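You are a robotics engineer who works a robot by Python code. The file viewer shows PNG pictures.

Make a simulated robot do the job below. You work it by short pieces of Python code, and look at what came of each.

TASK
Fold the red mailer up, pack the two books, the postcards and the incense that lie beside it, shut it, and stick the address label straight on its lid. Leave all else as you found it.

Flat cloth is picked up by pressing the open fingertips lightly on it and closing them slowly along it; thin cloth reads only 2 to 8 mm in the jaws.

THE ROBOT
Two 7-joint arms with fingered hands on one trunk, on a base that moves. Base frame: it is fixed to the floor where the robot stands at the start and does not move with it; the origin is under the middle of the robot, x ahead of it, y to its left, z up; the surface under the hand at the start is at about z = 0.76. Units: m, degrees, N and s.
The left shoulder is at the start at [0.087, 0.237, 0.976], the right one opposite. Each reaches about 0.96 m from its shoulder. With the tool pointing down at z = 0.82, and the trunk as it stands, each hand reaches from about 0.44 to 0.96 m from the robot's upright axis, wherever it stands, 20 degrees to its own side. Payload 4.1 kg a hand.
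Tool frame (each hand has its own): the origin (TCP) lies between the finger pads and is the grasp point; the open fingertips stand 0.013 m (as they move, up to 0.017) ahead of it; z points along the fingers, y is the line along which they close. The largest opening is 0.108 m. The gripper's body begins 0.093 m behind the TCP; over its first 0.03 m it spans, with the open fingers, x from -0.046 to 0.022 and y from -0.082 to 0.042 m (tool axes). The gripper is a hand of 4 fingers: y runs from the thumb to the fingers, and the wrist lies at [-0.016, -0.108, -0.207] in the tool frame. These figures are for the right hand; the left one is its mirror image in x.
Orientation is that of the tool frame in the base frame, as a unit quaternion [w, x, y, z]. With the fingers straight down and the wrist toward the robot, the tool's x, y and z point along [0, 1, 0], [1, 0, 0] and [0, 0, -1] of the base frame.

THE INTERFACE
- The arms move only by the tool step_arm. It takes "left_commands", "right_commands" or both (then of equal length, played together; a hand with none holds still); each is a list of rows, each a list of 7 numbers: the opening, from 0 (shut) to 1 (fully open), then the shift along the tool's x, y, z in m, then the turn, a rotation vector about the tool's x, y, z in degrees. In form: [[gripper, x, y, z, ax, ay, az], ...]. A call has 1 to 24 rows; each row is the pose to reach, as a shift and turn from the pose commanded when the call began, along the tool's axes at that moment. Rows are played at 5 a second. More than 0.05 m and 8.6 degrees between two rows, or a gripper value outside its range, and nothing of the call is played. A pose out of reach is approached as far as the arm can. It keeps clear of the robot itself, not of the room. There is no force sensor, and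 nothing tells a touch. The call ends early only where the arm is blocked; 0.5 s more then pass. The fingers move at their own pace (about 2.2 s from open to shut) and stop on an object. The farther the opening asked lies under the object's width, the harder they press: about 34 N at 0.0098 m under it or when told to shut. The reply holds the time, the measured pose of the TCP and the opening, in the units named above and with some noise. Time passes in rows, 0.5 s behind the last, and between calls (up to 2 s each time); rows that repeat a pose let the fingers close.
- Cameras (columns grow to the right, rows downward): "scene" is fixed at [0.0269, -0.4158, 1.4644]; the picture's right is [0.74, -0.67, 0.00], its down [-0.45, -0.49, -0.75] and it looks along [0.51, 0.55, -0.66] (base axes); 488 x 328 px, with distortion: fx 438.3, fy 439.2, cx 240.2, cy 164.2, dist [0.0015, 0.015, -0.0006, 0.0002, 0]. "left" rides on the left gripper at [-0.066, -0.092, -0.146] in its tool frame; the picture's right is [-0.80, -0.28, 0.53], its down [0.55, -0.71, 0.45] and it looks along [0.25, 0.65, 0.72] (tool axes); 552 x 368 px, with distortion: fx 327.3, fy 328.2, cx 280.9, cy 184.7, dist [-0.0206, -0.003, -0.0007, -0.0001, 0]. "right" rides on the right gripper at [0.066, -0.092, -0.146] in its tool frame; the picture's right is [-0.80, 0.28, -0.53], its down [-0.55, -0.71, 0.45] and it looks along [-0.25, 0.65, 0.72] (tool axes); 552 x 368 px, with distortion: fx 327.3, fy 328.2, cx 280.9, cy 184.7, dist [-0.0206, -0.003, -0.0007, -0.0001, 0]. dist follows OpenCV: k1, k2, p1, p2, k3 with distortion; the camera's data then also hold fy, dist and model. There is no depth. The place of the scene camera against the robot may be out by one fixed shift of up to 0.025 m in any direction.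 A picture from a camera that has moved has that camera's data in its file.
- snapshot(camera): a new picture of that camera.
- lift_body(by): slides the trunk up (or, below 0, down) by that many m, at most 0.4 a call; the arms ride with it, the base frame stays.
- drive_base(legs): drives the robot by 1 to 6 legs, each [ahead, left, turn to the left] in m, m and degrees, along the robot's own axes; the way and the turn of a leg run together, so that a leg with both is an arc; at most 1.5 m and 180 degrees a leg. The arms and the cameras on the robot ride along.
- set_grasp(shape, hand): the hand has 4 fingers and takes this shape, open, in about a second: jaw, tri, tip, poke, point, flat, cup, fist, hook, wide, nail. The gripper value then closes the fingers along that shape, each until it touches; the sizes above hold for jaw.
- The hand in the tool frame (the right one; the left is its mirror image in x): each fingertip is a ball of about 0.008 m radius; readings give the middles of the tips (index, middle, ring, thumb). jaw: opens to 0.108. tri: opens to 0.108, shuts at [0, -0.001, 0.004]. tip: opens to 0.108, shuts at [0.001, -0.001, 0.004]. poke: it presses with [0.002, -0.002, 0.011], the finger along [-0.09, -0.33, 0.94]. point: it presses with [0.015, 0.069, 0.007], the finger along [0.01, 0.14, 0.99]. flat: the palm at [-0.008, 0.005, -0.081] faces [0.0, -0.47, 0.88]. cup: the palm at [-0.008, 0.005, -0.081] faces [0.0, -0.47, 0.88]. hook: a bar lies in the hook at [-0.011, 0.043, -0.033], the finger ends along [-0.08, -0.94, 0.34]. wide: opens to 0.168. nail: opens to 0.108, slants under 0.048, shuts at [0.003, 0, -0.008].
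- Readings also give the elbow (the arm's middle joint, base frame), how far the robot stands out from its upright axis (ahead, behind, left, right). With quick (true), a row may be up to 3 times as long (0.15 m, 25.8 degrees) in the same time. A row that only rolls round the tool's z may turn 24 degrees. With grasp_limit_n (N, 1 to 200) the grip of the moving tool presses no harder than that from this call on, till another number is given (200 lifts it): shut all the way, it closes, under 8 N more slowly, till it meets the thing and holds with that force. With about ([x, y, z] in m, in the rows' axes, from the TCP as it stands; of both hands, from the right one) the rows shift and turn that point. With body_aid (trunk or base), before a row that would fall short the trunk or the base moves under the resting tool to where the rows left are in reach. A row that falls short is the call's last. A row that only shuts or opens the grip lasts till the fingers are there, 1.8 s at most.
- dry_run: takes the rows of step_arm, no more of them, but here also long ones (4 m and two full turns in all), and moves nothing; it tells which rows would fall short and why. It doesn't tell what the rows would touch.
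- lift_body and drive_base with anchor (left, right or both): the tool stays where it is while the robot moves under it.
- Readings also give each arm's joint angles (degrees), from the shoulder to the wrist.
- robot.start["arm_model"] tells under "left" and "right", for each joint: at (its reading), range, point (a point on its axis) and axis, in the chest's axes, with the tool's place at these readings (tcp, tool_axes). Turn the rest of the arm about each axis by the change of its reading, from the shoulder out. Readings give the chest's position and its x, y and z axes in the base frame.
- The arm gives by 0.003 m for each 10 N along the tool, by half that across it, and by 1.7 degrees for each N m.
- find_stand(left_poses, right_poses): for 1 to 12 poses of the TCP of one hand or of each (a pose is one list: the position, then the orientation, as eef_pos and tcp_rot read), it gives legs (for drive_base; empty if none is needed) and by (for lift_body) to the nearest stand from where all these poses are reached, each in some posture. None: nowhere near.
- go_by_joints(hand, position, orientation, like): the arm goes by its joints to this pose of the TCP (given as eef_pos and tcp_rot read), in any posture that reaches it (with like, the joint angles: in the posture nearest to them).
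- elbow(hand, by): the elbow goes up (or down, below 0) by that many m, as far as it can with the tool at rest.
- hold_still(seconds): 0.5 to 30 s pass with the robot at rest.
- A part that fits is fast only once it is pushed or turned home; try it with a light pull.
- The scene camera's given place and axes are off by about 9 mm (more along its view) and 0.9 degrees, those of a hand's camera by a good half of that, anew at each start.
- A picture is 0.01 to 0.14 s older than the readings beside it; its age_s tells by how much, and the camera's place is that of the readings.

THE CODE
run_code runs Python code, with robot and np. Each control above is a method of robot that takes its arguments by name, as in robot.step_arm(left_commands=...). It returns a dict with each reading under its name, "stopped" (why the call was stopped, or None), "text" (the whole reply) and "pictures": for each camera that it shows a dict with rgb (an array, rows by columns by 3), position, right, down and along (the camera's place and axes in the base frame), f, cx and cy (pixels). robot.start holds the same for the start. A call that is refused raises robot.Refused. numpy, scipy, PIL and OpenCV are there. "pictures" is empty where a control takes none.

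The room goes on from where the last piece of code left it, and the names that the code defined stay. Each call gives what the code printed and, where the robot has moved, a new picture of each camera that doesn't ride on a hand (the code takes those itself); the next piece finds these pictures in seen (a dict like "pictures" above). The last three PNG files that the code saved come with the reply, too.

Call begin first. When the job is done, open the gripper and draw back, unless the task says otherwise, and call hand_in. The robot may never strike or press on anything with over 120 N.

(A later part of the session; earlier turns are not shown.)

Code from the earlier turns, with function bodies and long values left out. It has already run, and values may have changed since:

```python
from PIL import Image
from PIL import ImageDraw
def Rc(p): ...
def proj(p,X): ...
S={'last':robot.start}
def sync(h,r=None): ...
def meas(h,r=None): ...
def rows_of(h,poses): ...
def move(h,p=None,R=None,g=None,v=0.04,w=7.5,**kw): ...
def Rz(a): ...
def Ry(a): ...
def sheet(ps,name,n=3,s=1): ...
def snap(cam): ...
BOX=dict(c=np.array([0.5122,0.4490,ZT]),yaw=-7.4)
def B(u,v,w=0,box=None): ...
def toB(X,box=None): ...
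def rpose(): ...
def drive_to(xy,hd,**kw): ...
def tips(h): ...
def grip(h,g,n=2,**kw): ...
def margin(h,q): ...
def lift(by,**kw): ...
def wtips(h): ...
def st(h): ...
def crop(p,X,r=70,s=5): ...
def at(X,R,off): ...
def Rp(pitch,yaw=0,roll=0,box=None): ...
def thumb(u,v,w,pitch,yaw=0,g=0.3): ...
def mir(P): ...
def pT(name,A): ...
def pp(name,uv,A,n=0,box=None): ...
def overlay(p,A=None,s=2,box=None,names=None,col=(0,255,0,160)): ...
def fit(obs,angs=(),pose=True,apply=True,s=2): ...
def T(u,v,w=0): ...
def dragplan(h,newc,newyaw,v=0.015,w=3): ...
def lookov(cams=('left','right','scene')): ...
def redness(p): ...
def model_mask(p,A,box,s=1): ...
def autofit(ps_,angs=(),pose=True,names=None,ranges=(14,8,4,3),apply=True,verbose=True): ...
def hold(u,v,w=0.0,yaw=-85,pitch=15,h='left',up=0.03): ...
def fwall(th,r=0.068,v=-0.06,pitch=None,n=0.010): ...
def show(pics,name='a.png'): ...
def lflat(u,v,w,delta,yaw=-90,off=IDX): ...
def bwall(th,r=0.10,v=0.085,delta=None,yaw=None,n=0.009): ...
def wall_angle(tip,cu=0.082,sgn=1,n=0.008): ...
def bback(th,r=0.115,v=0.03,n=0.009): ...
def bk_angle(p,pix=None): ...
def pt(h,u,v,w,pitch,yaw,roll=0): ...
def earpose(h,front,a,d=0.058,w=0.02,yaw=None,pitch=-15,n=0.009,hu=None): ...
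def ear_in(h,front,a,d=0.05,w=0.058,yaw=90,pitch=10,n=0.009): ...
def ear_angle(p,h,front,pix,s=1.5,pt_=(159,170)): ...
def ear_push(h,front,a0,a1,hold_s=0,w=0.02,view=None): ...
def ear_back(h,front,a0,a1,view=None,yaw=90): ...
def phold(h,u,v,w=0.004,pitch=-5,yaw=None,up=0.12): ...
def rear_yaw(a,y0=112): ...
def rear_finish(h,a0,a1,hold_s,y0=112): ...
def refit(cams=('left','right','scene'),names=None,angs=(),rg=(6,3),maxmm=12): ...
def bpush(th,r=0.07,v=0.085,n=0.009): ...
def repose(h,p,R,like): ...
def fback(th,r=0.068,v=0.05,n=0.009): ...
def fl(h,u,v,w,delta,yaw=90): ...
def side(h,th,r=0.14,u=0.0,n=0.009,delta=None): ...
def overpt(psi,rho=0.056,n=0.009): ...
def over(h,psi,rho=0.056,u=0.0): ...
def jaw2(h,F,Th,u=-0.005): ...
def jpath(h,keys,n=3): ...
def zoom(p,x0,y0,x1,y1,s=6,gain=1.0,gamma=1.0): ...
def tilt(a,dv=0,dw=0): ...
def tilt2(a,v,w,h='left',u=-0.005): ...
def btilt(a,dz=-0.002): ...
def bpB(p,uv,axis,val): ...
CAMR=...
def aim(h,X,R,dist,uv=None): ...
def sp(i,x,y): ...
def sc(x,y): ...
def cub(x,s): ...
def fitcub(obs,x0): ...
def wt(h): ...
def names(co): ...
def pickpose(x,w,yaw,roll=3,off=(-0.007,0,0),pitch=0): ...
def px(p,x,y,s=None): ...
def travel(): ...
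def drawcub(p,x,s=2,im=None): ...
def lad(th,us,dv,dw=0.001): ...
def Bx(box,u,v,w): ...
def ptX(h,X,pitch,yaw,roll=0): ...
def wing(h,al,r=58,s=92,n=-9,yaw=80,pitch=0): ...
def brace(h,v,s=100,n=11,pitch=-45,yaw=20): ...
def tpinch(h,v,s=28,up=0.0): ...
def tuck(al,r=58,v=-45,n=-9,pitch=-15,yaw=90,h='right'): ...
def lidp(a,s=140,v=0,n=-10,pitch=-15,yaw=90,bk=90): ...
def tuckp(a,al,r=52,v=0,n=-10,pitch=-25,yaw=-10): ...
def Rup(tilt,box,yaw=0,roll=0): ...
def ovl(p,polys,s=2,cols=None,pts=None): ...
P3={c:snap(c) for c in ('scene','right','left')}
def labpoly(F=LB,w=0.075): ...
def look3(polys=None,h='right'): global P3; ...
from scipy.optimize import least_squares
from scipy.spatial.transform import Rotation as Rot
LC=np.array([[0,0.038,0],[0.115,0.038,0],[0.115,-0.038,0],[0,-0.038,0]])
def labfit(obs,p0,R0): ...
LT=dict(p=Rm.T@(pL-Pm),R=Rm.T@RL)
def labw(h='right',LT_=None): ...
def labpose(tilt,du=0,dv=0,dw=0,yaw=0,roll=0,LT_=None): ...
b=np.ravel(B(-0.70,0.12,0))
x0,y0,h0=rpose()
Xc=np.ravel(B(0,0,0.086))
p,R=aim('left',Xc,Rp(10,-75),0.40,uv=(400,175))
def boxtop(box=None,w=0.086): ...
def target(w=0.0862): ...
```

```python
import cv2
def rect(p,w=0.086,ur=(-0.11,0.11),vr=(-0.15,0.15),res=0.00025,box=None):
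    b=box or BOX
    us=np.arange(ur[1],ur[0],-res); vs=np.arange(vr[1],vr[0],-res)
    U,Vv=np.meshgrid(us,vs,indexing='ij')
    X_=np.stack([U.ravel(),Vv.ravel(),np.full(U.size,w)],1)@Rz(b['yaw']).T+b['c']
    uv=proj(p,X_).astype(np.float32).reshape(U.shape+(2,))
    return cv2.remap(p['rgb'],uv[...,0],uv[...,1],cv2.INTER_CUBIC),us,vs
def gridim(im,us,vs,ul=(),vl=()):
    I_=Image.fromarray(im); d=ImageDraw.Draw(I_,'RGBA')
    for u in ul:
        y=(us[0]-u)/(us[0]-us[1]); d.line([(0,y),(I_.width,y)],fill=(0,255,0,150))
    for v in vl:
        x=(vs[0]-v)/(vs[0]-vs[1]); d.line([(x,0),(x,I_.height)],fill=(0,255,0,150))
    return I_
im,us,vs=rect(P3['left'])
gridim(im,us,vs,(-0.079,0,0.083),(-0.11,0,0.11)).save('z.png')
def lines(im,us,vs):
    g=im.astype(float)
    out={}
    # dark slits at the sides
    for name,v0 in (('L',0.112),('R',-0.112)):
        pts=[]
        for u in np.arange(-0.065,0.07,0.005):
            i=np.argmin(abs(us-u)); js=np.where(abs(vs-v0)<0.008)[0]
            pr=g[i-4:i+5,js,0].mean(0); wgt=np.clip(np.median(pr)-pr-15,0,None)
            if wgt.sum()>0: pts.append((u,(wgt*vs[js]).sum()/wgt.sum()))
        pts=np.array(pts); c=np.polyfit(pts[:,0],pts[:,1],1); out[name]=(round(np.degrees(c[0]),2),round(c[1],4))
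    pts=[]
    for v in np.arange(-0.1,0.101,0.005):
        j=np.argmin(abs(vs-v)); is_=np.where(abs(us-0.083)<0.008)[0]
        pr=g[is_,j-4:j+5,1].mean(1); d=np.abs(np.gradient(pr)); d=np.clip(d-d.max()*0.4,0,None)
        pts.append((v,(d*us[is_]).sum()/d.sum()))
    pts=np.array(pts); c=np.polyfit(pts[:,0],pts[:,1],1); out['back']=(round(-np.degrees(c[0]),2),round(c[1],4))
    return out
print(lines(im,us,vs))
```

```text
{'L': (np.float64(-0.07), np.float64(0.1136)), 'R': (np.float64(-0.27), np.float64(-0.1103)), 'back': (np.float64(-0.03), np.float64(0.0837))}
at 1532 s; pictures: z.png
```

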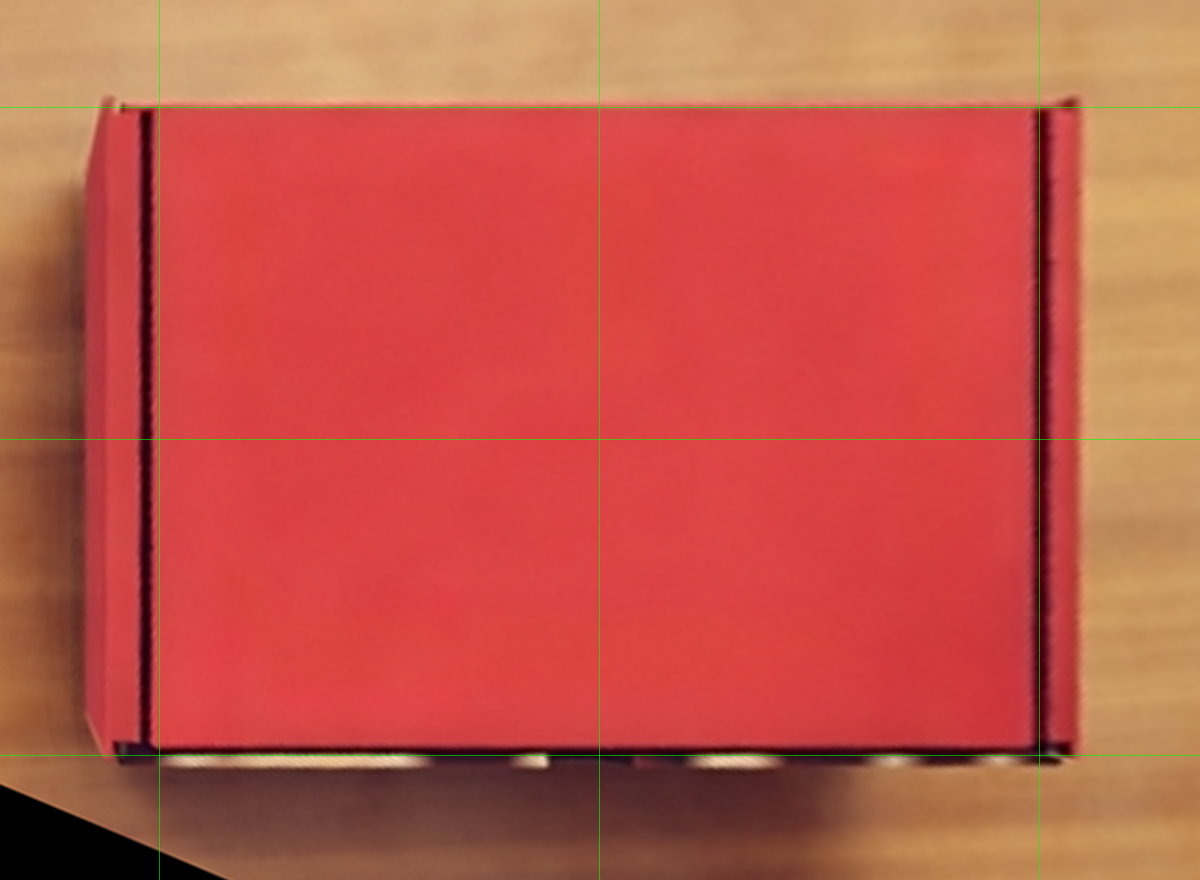

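```python
BOX['c']=np.ravel(B(0.002,0.0016,0)); BOX['yaw']-=0.1
print(BOX)
pR,RR=labpose(16,dw=0.06)
move('right',pR,RR,v=0.02,w=5)
pR,RR=labpose(16,dw=0.015)
move('right',pR,RR,v=0.008)
S['last']=robot.hold_still(seconds=0.8)
look3([boxtop(),target(),labw()],h=None)
print([toB(x).round(4) for x in labw()])
```

```text
{'c': array([0.4943, 0.489 , 0.76  ]), 'yaw': np.float64(-11.055744248588942)}
[array([-0.0532,  0.0193,  0.1315]), array([0.0573, 0.0189, 0.0999]), array([ 0.0571, -0.0571,  0.1   ]), array([-0.0535, -0.0567,  0.1315])]
at 1537 s; pictures: scene, scene.png, right.png, left.png
```

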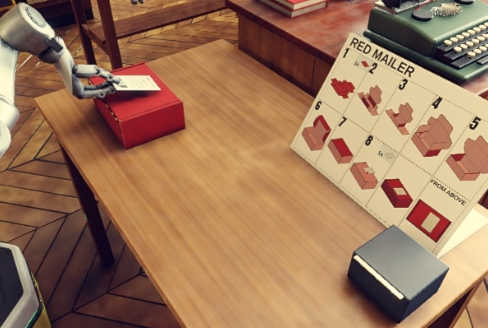

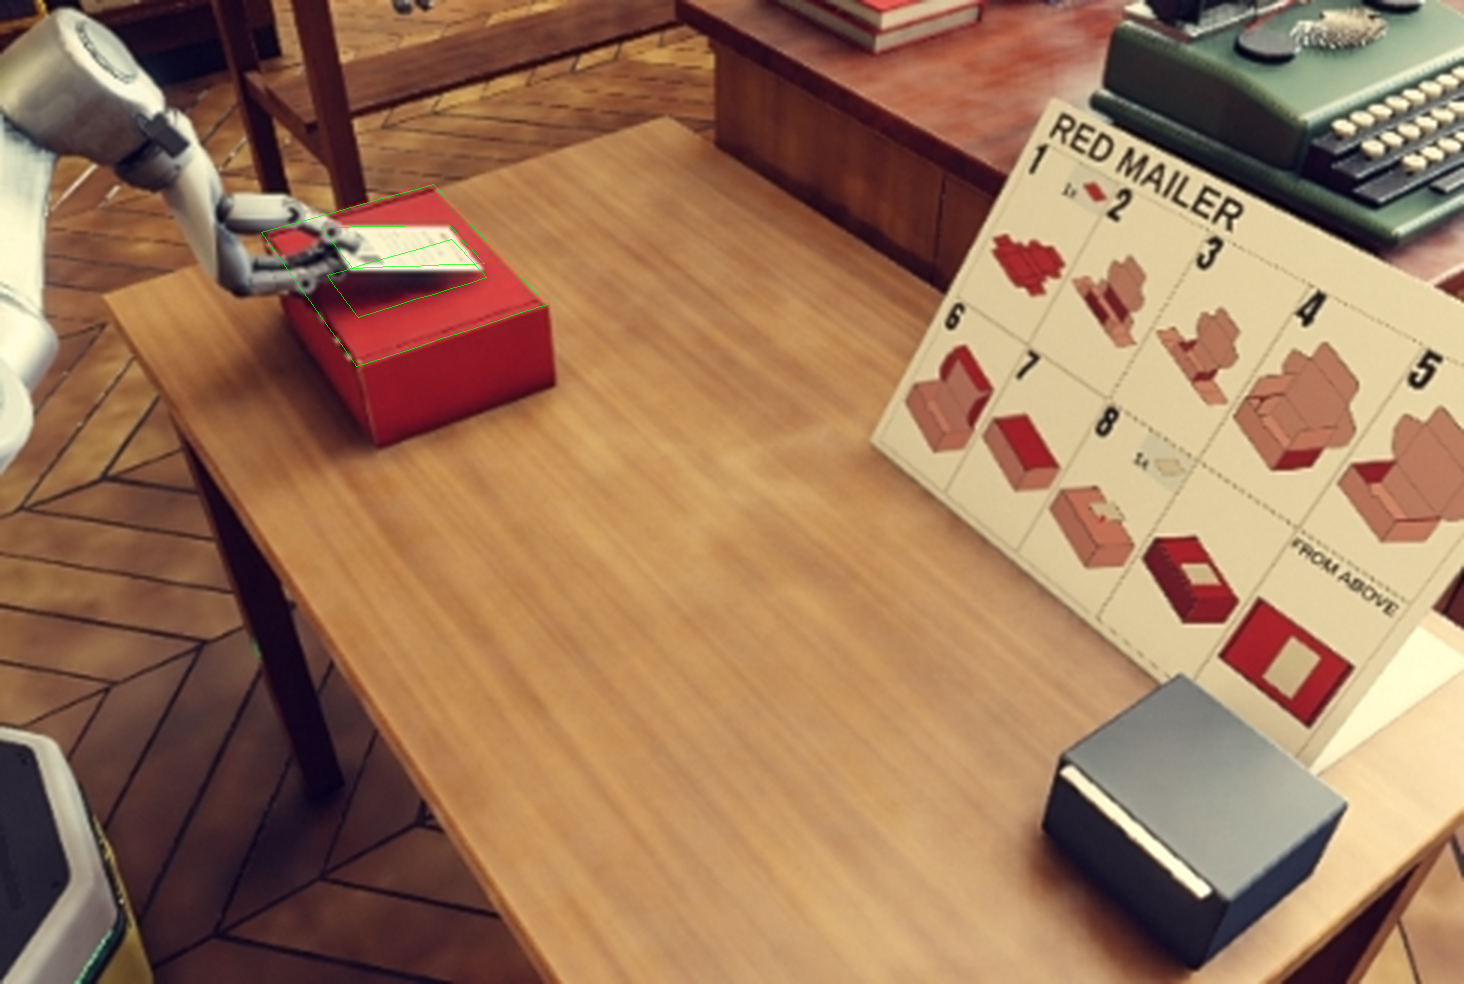

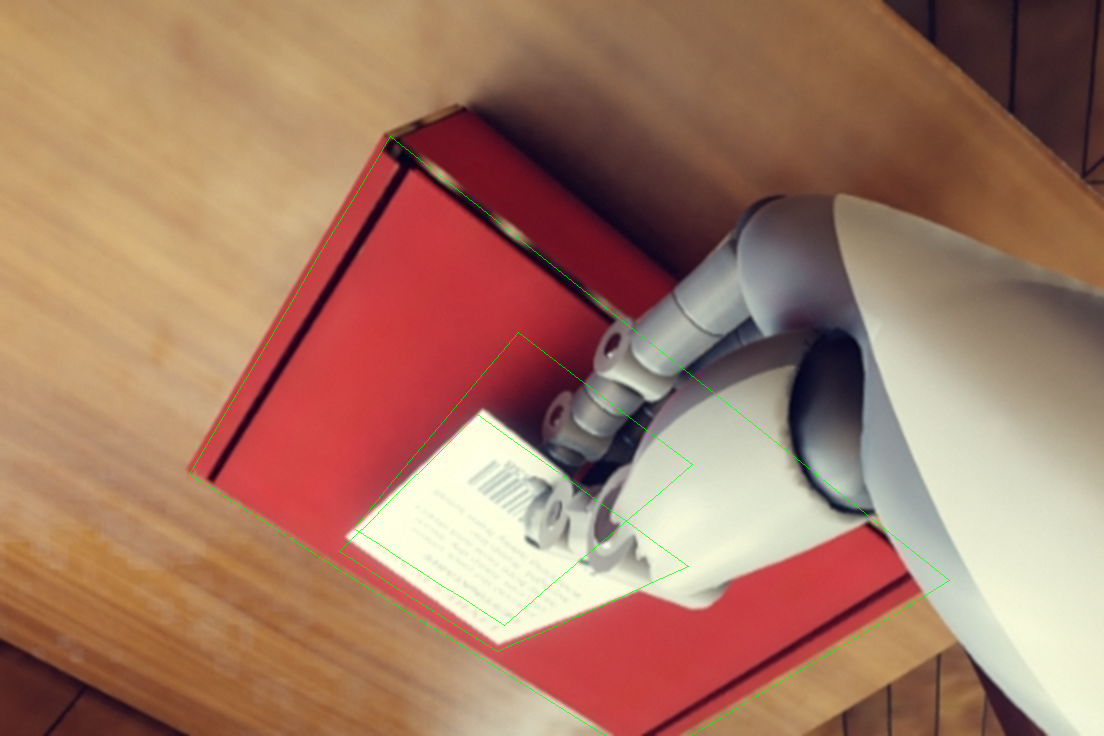

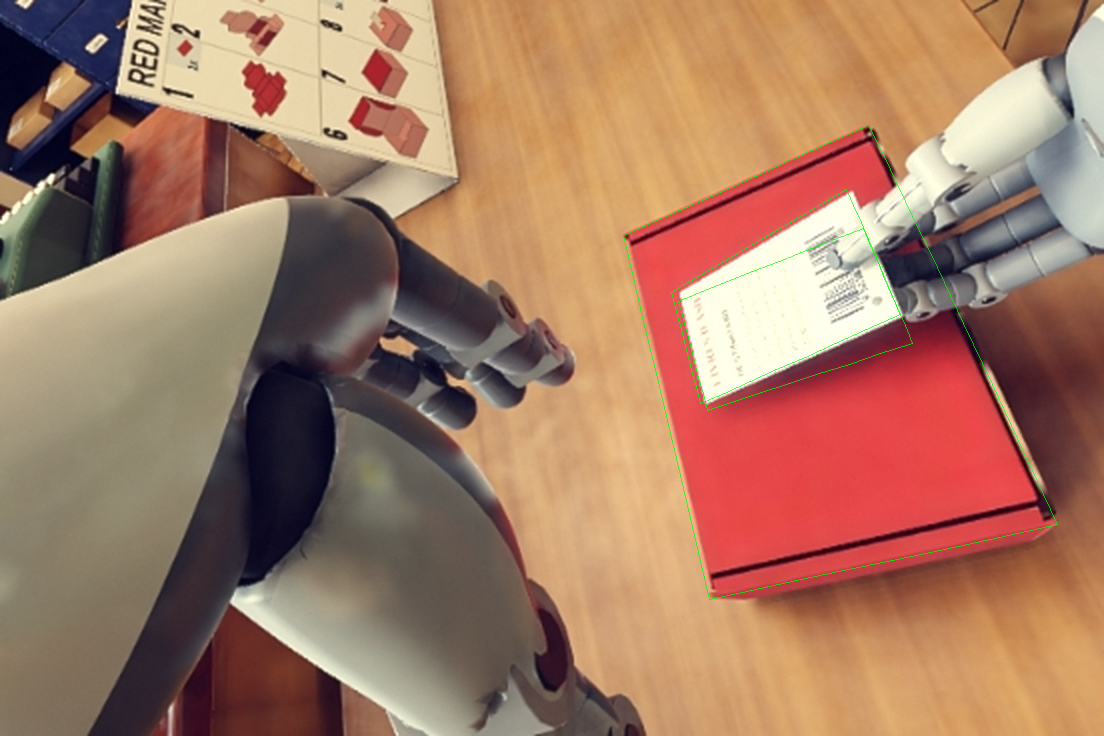

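```python
def snapavg(cam,n=5,dt=0.5):
    L=[]
    for k in range(n):
        L.append(snap(cam))
        if k<n-1 and dt: S['last']=robot.hold_still(seconds=dt)
    p=dict(L[-1]); p['position']=np.mean([q['position'] for q in L],0)
    Rm_=Rot.from_matrix([Rc(q) for q in L]).mean().as_matrix(); p['right'],p['down'],p['along']=Rm_.T
    p['rgb']=np.mean([q['rgb'] for q in L],0).round().astype(np.uint8); return p
def snapall(n=5,cams=('scene','right','left')):
    L={c:[] for c in cams}; M=[]
    for k in range(n):
        S['last']=robot.hold_still(seconds=0.5); M.append(meas('right'))
        for c in cams: L[c].append(snap(c))
    out={}
    for c in cams:
        p=dict(L[c][-1]); p['position']=np.mean([q['position'] for q in L[c]],0)
        p['right'],p['down'],p['along']=Rot.from_matrix([Rc(q) for q in L[c]]).mean().as_matrix().T
        p['rgb']=np.mean([q['rgb'] for q in L[c]],0).round().astype(np.uint8); out[c]=p
    S['mr']=(np.mean([m[0] for m in M],0),Rot.from_matrix([m[1] for m in M]).mean().as_matrix())
    return out
from scipy.ndimage import map_coordinates
def edgepts(p,A,Bp,ts,inside,rng=5,ch=2):
    """edge between white label and red: returns pixel points"""
    out=[]; img=p['rgb'][...,ch].astype(float); ci=proj(p,inside)[0]
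    for t in ts:
        q=proj(p,A+(Bp-A)*t)[0]; q2=proj(p,A+(Bp-A)*(t+0.01))[0]; d=(q2-q)/np.linalg.norm(q2-q); n=np.array([-d[1],d[0]])
        if n@(ci-q)>0: n=-n
        s=np.arange(-rng,rng+0.01,0.25); P_=q+s[:,None]*n
        pr=map_coordinates(img,[P_[:,1],P_[:,0]],order=1)
        hi,lo=pr[:6].mean(),pr[-6:].mean()
        if hi-lo<60: continue
        k=np.where(pr<(hi+lo)/2)[0]
        if len(k)==0 or k[0]==0: continue
        k=k[0]; f=(pr[k-1]-(hi+lo)/2)/(pr[k-1]-pr[k]); out.append(q+(s[k-1]+0.25*f)*n)
    return out
def labedgefit(PP,p0,R0,spec,it=2,verbose=True):
    for _ in range(it):
        Pw=p0+LC@R0.T; obs=[]
        for cam,e,t0,t1 in spec:
            for q in edgepts(PP[cam],Pw[e],Pw[(e+1)%4],np.linspace(t0,t1,10),Pw.mean(0),rng=3.5 if cam=='scene' else 6): obs.append((cam,e,q))
        def f(x):
            R=R0@Rot.from_rotvec(x[3:6]).as_matrix(); Pw=p0+x[:3]+LC@R.T; r=[]
            UV={c:proj(PP[c],Pw) for c in PP}
            for cam,e,q in obs:
                a,b=UV[cam][e],UV[cam][(e+1)%4]; d=(b-a)/np.linalg.norm(b-a); n=np.array([-d[1],d[0]])
                if n@(UV[cam].mean(0)-a)>0: n=-n
                r.append((n@(q-a)-x[6])*(0.5 if cam=='scene' else 1))
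            return np.r_[r,x[6]*0.5]
        r=least_squares(f,np.zeros(7),loss='soft_l1',f_scale=0.5,x_scale=[.001]*3+[.01]*3+[1]); x=r.x
        p0,R0=p0+x[:3],R0@Rot.from_rotvec(x[3:6]).as_matrix()
    if verbose:
        print('n',len(obs),'rms',np.sqrt(np.mean(r.fun**2)).round(2),'bloom',x[6].round(2),'ypr',Rot.from_matrix(Rz(-BOX['yaw'])@R0).as_euler('ZYX',degrees=True).round(2))
        print([toB(x).round(4).tolist() for x in p0+LC@R0.T])
    return p0,R0
PP=snapall(5)
Pm,Rm=S['mr']
SPEC=[('left',0,0.05,0.95),('left',1,0.08,0.92),('left',2,0.05,0.95),('left',3,0.05,0.25),
      ('right',0,0.55,0.95),('right',1,0.08,0.92),('right',2,0.05,0.95),('right',3,0.03,0.25),
      ('scene',0,0.3,0.95),('scene',1,0.1,0.9),('scene',2,0.05,0.8)]
pL,RL=labedgefit(PP,Pm+Rm@LT['p'],Rm@LT['R']@Ry(1.5),SPEC)
print(lines(*rect(PP['left'])))
for c in PP: ovl(PP[c],[boxtop(),pL+LC@RL.T],s=3).save(c+'.png')
```

```text
n 104 rms 0.44 bloom 0.5 ypr [-1.05 18.14  1.36]
[[-0.0532, 0.0198, 0.1326], [0.0561, 0.0178, 0.0968], [0.0541, -0.0582, 0.0951], [-0.0552, -0.0562, 0.1309]]
{'L': (np.float64(-0.09), np.float64(0.1107)), 'R': (np.float64(-0.24), np.float64(-0.1134)), 'back': (np.float64(-0.06), np.float64(0.0805))}
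at 1539 s; pictures: scene, scene.png, right.png, left.png
```

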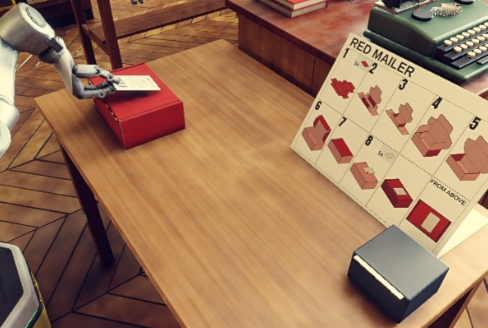

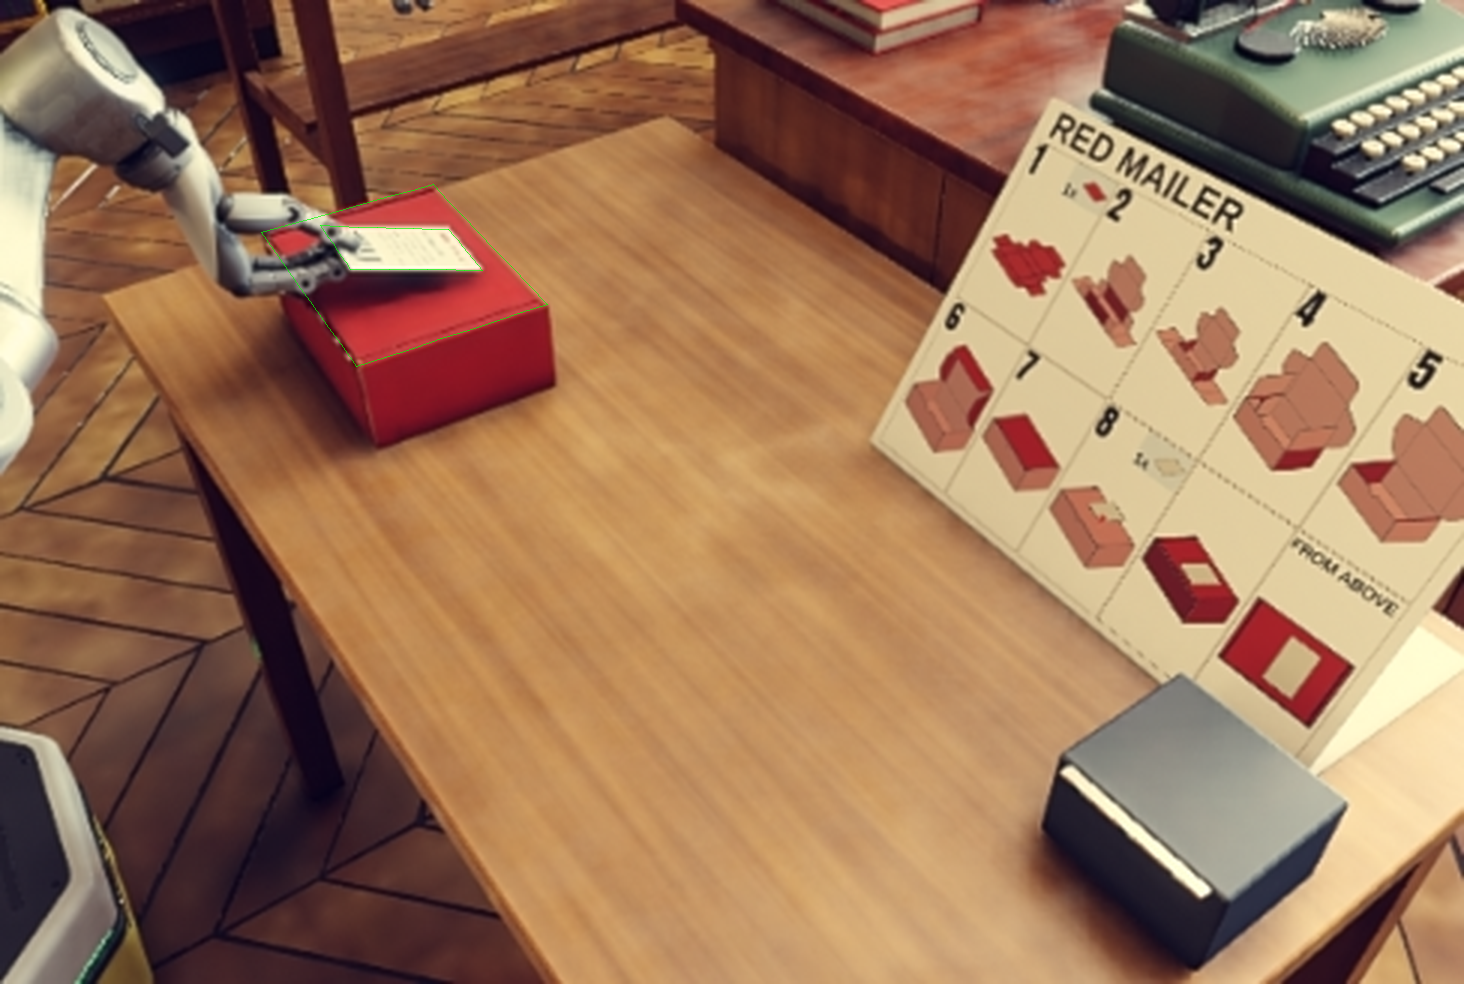

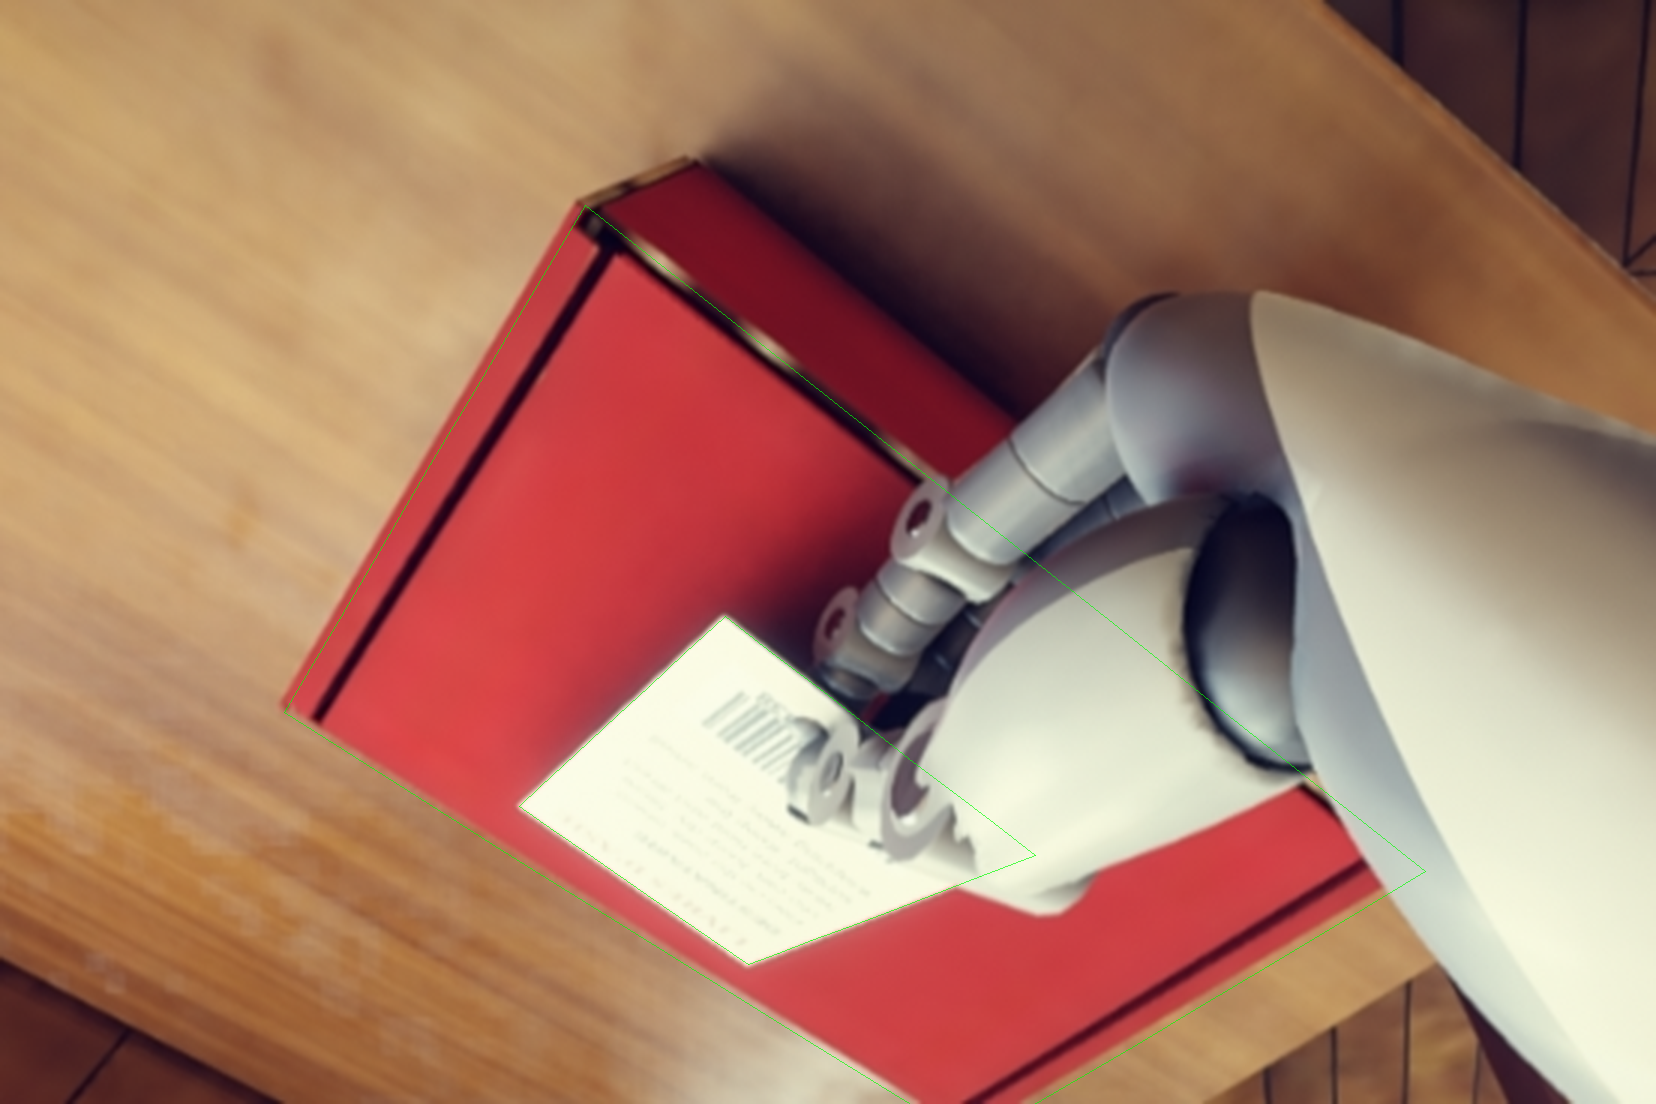

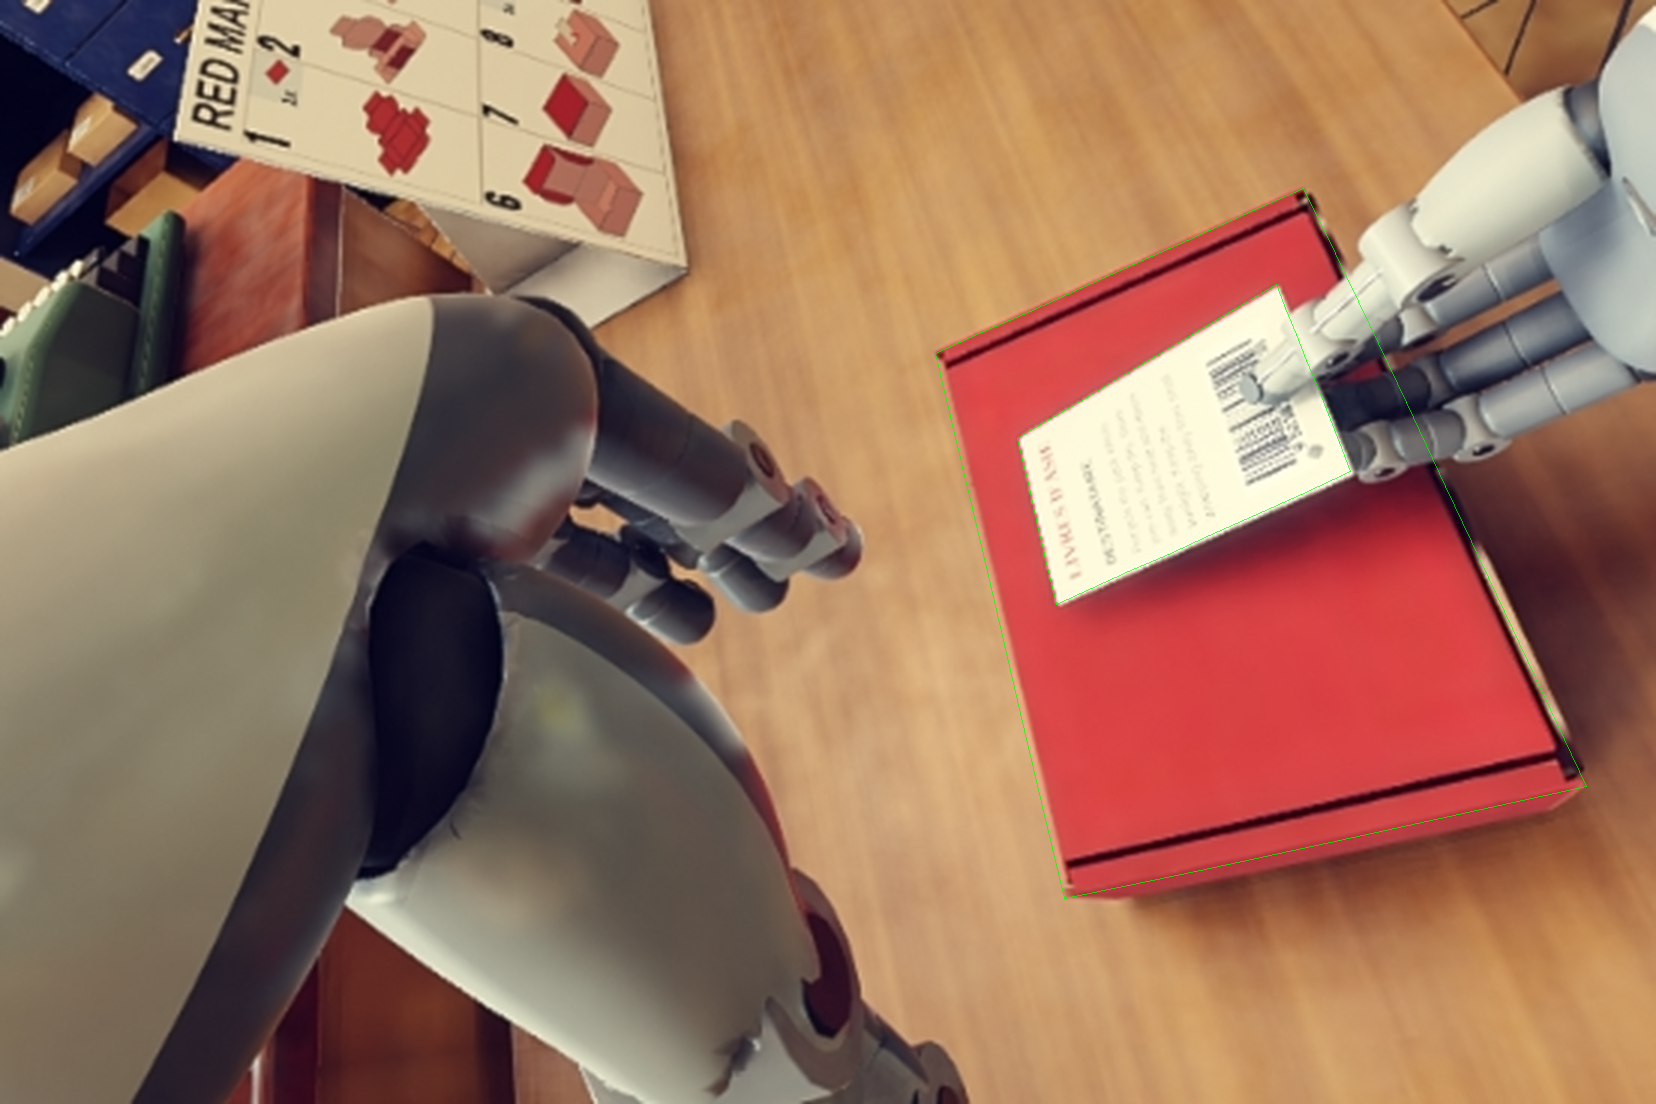

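```python
LT=dict(p=Rm.T@(pL-Pm),R=Rm.T@RL)
pR,RR=labpose(17,dw=0.009,yaw=-0.1,dv=-0.001)
move('right',pR,RR,v=0.004,w=1)
PP=snapall(5); Pm,Rm=S['mr']
pL,RL=labedgefit(PP,Pm+Rm@LT['p'],Rm@LT['R'],SPEC)
print(lines(*rect(PP['left'])),lines(*rect(PP['right'])))
for sp in (SPEC[:4],SPEC[4:8],SPEC[:8]): labedgefit(PP,pL,RL,sp)
print([toB(x).round(4) for x in wt('right')])
sheet([zoom(PP['scene'],60,50,200,140,8),ovl(PP['left'],[pL+LC@RL.T],s=4).crop((1200,250,2200,1000))],'z.png',n=1)
```

```text
n 104 rms 0.35 bloom 0.5 ypr [ 0.1  16.79  0.9 ]
[[-0.053, 0.0185, 0.1271], [0.0571, 0.0187, 0.0939], [0.0568, -0.0573, 0.0927], [-0.0533, -0.0575, 0.1259]]
code199:33: RuntimeWarning: invalid value encountered in scalar divide
  pts.append((v,(d*us[is_]).sum()/d.sum()))
{'L': (np.float64(-0.1), np.float64(0.1107)), 'R': (np.float64(-0.22), np.float64(-0.1134)), 'back': (np.float64(-0.06), np.float64(0.0805))} {'L': (np.float64(1.17), np.float64(0.1104)), 'R': (np.float64(-0.12), np.float64(-0.1142)), 'back': (np.float64(nan), np.float64(nan))}
n 36 rms 0.11 bloom 0.27 ypr [-0.17 16.75 -0.13]
[[-0.0533, 0.0188, 0.1253], [0.0568, 0.0184, 0.0921], [0.0566, -0.0576, 0.0923], [-0.0535, -0.0572, 0.1254]]
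n 40 rms 0.05 bloom 0.11 ypr [-0.05 16.79  0.95]
[[-0.0542, 0.0178, 0.1288], [0.0559, 0.0177, 0.0956], [0.0554, -0.0582, 0.0944], [-0.0547, -0.0581, 0.1276]]
n 76 rms 0.38 bloom 0.53 ypr [ 0.09 16.81  0.93]
[[-0.053, 0.0185, 0.127], [0.0571, 0.0187, 0.0938], [0.0569, -0.0573, 0.0926], [-0.0532, -0.0574, 0.1258]]
[array([-0.0431, -0.0288,  0.1162]), array([-0.0436, -0.011 ,  0.1158]), array([-0.0467,  0.0059,  0.1182]), array([-0.04  , -0.0223,  0.1288])]
at 1543 s; pictures: scene, z.png
```

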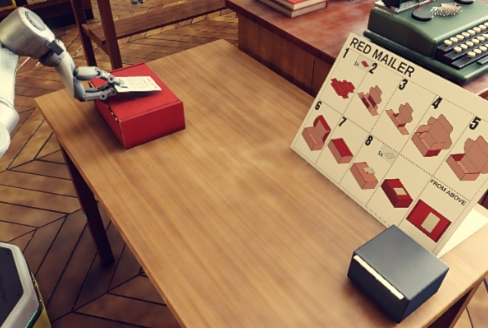

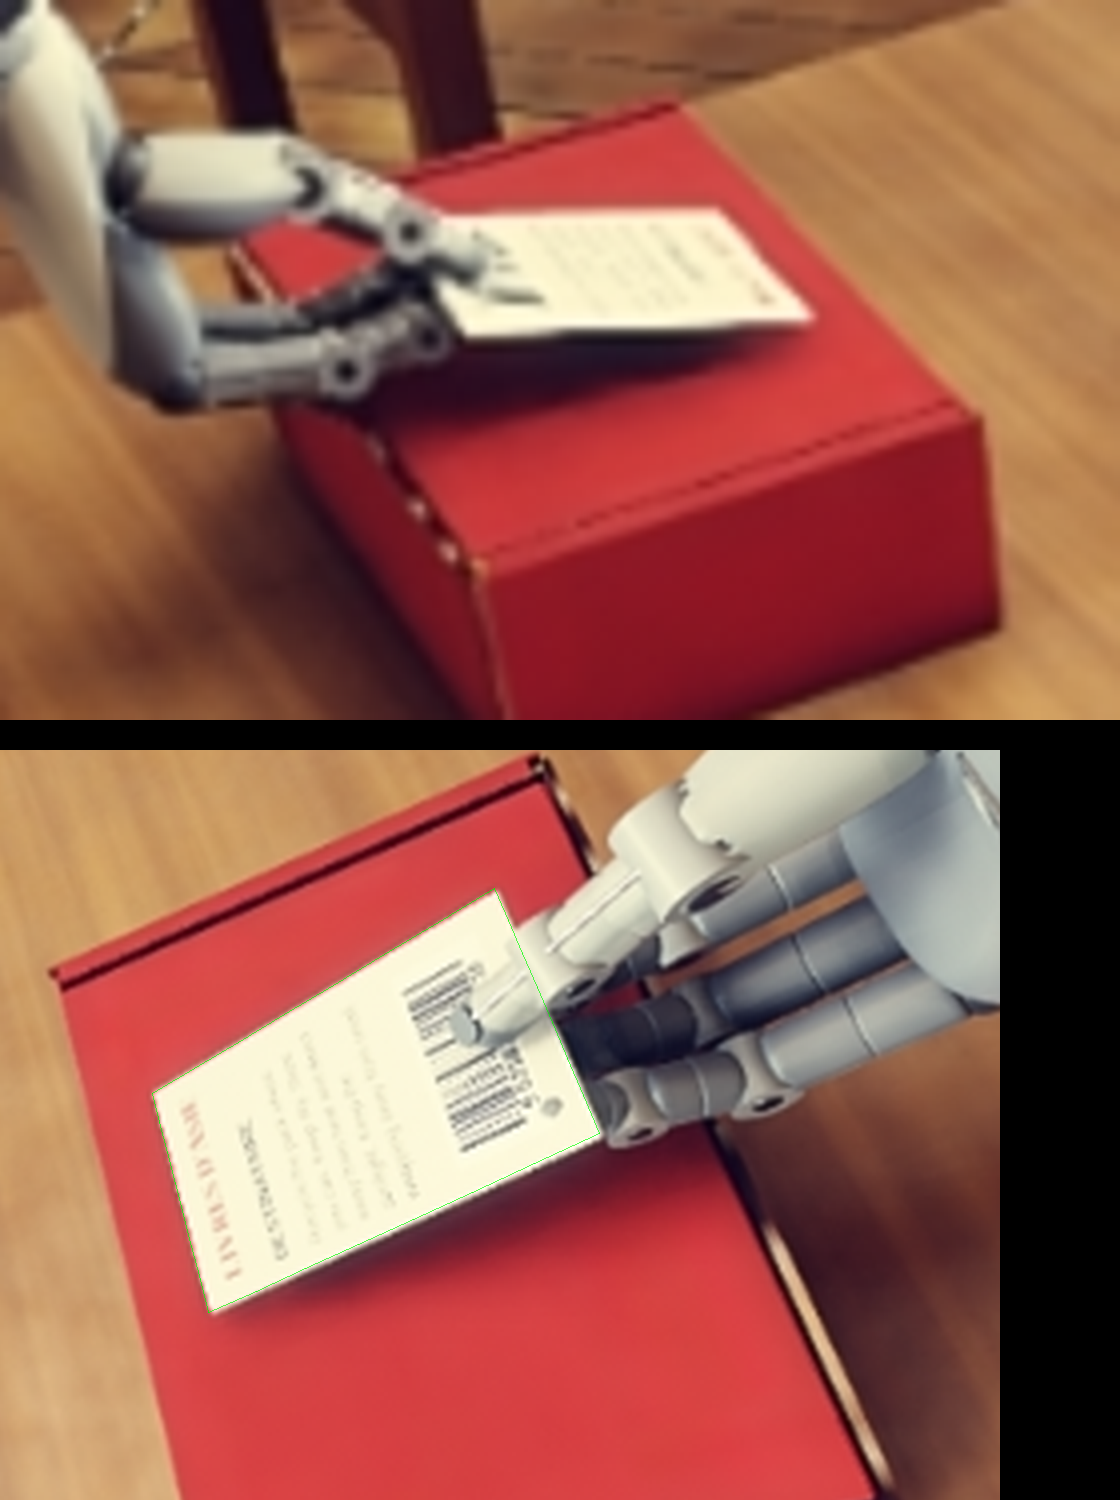

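```python
LT2=dict(p=Rm.T@(pL-Pm),R=Rm.T@RL)
def inhand(p=None):
    p=p or snap('right'); 
    # camera-relative fit: pose of the label in the camera's own frame
    Rt=Rc(p)@np.array([CAMR['right'],CAMR['down'],CAMR['along']]); Pt=p['position']-Rt@CAMR['pos']
    a,b=labedgefit({'right':p},Pt+Rt@S['lh'][0],Rt@S['lh'][1],SPEC[4:8],verbose=False)
    S['lh']=(Rt.T@(a-Pt),Rt.T@b)
    return (S['lh'][0]*1000).round(1),Rot.from_matrix(LT2['R'].T@S['lh'][1]).as_euler('ZYX',degrees=True).round(2)
S['lh']=(LT2['p'],LT2['R'])
print(inhand())
for dw in (0.006,0.004,0.002,0.0005):
    pR,RR=labpose(17,dw=dw,yaw=-0.1,dv=-0.001,roll=-0.3)
    move('right',pR,RR,v=0.002,w=1)
    S['last']=robot.hold_still(seconds=0.5)
    print(dw,inhand())
PP=snapall(3); Pm,Rm=S['mr']
pL,RL=labedgefit(PP,Pm+Rm@LT2['p'],Rm@LT2['R'],SPEC)
labedgefit(PP,pL,RL,SPEC[:4])
sheet([zoom(PP['scene'],60,50,200,140,8),ovl(PP['left'],[target()],s=4).crop((1200,250,2200,1000))],'z.png',n=1)
```

```text
(array([ -3. ,  -2.6, -10.4]), array([-0.59, -0.01, -0.05]))
0.006 (array([ -3. ,  -2.6, -10.3]), array([-0.33,  0.02,  0.11]))
0.004 (array([ -3. ,  -2.6, -10. ]), array([-0.12,  0.12,  0.24]))
0.002 (array([ -3. ,  -3. , -10.1]), array([ 0.14, -0.09,  0.91]))
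0.0005 (array([ -3. ,  -3.2, -10.3]), array([ 0.06, -0.34,  1.34]))
n 104 rms 0.24 bloom 0.35 ypr [ 0.07 16.95  1.55]
[[-0.0523, 0.0193, 0.1231], [0.0577, 0.0194, 0.0896], [0.0572, -0.0565, 0.0876], [-0.0528, -0.0567, 0.1212]]
n 36 rms 0.09 bloom 0.1 ypr [-0.19 16.75  0.55]
[[-0.0526, 0.0197, 0.1219], [0.0575, 0.0193, 0.0888], [0.057, -0.0566, 0.0881], [-0.0531, -0.0563, 0.1212]]
at 1550 s; pictures: scene, z.png
```

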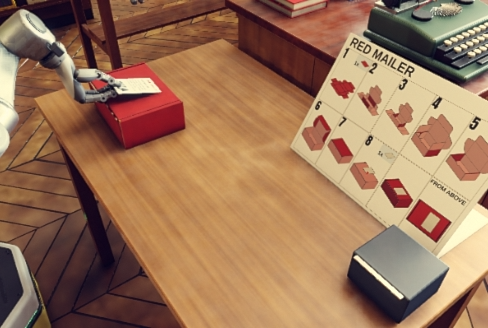

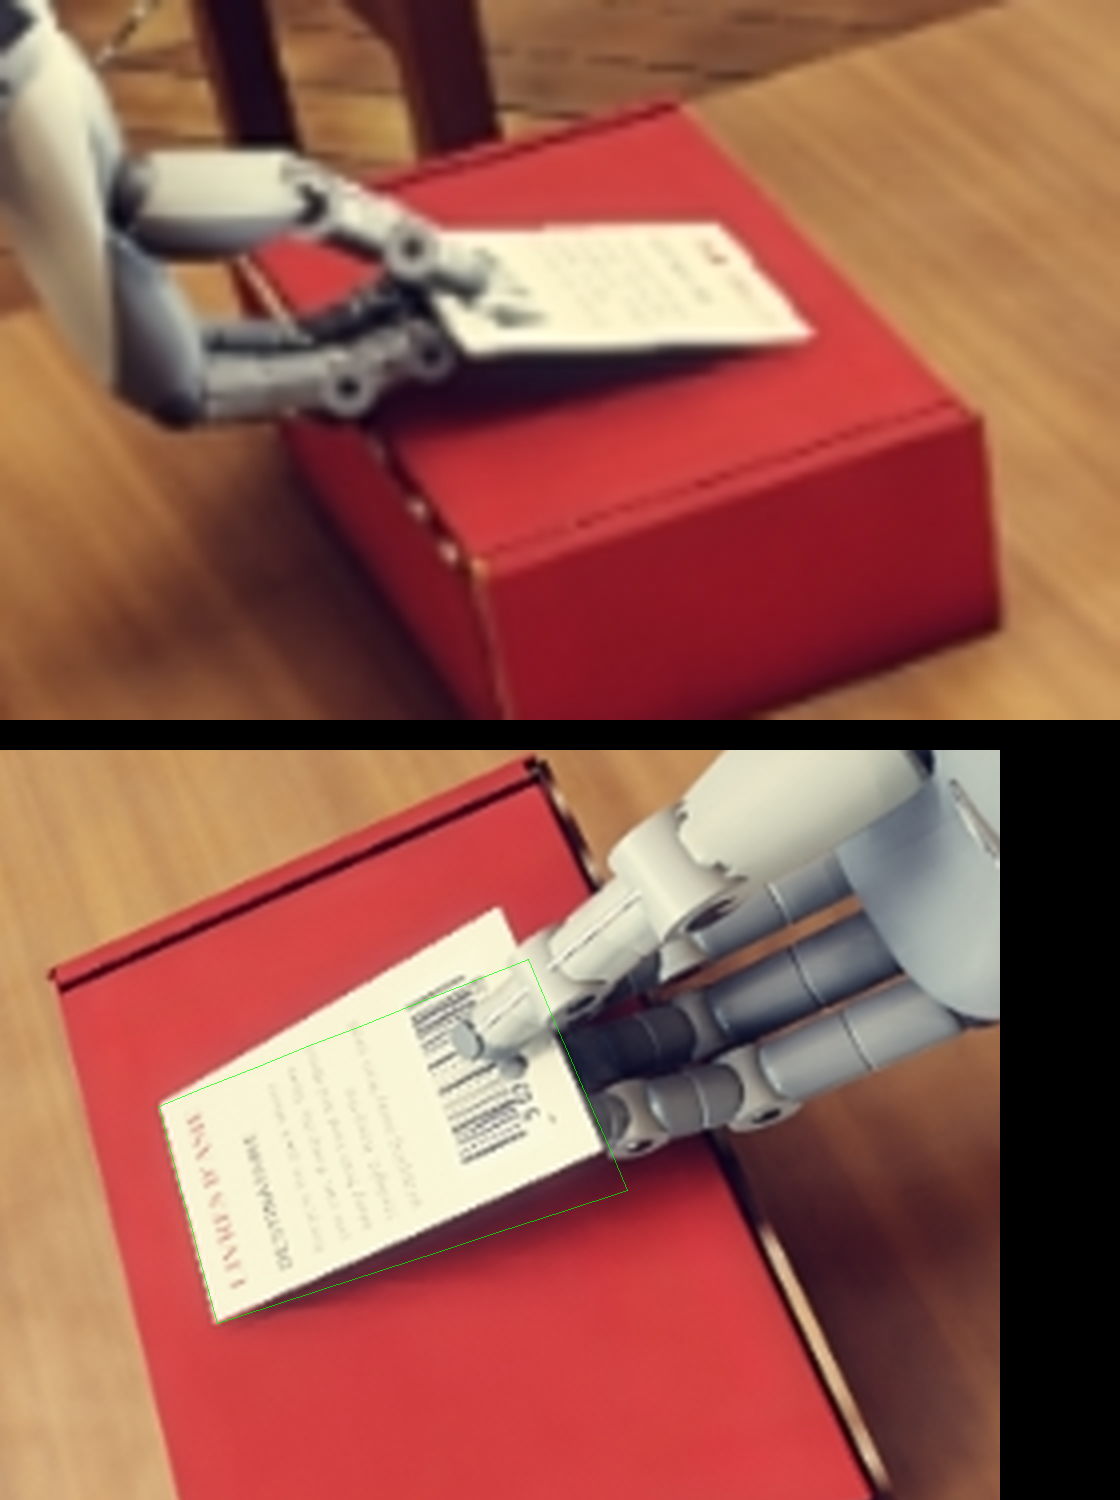

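```python
for dw in (-0.0005,-0.0015):
    pR,RR=labpose(17,dw=dw,yaw=-0.1,dv=-0.001,roll=-0.3)
    move('right',pR,RR,v=0.002,w=1)
    S['last']=robot.hold_still(seconds=0.5)
    print(dw,inhand())
PP=snapall(3); Pm,Rm=S['mr']
pL,RL=labedgefit(PP,pL,RL,SPEC)
labedgefit(PP,pL,RL,SPEC[:4])
print(tips('right').round(4),[toB(x).round(4) for x in wt('right')])
sheet([zoom(PP['scene'],60,50,200,140,8),ovl(PP['left'],[target()],s=4).crop((1200,250,2200,1000))],'z.png',n=1)
```

```text
-0.0005 (array([-3.1, -2.8, -9.7]), array([ 0.21, -0.51,  2.27]))
-0.0015 (array([ -3.1,  -3.1, -10.1]), array([-0.39, -1.06,  2.7 ]))
n 104 rms 0.7 bloom 0.65 ypr [-0.12 16.32  2.6 ]
[[-0.0519, 0.0184, 0.1214], [0.0585, 0.0182, 0.0891], [0.0574, -0.0578, 0.0858], [-0.053, -0.0575, 0.1181]]
n 35 rms 0.1 bloom 0.25 ypr [-0.6  16.29  2.16]
[[-0.052, 0.0197, 0.1201], [0.0584, 0.0186, 0.0878], [0.0568, -0.0574, 0.0851], [-0.0536, -0.0562, 0.1173]]
[[ 0.0079  0.0052  0.0043]
 [-0.0096  0.0035  0.0041]
 [-0.0275  0.0018  0.0004]
 [ 0.0014 -0.0076  0.0029]] [array([-0.0431, -0.0286,  0.1108]), array([-0.0433, -0.011 ,  0.1111]), array([-0.0467,  0.007 ,  0.1125]), array([-0.0404, -0.021 ,  0.1228])]
at 1554 s; pictures: scene, z.png
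```

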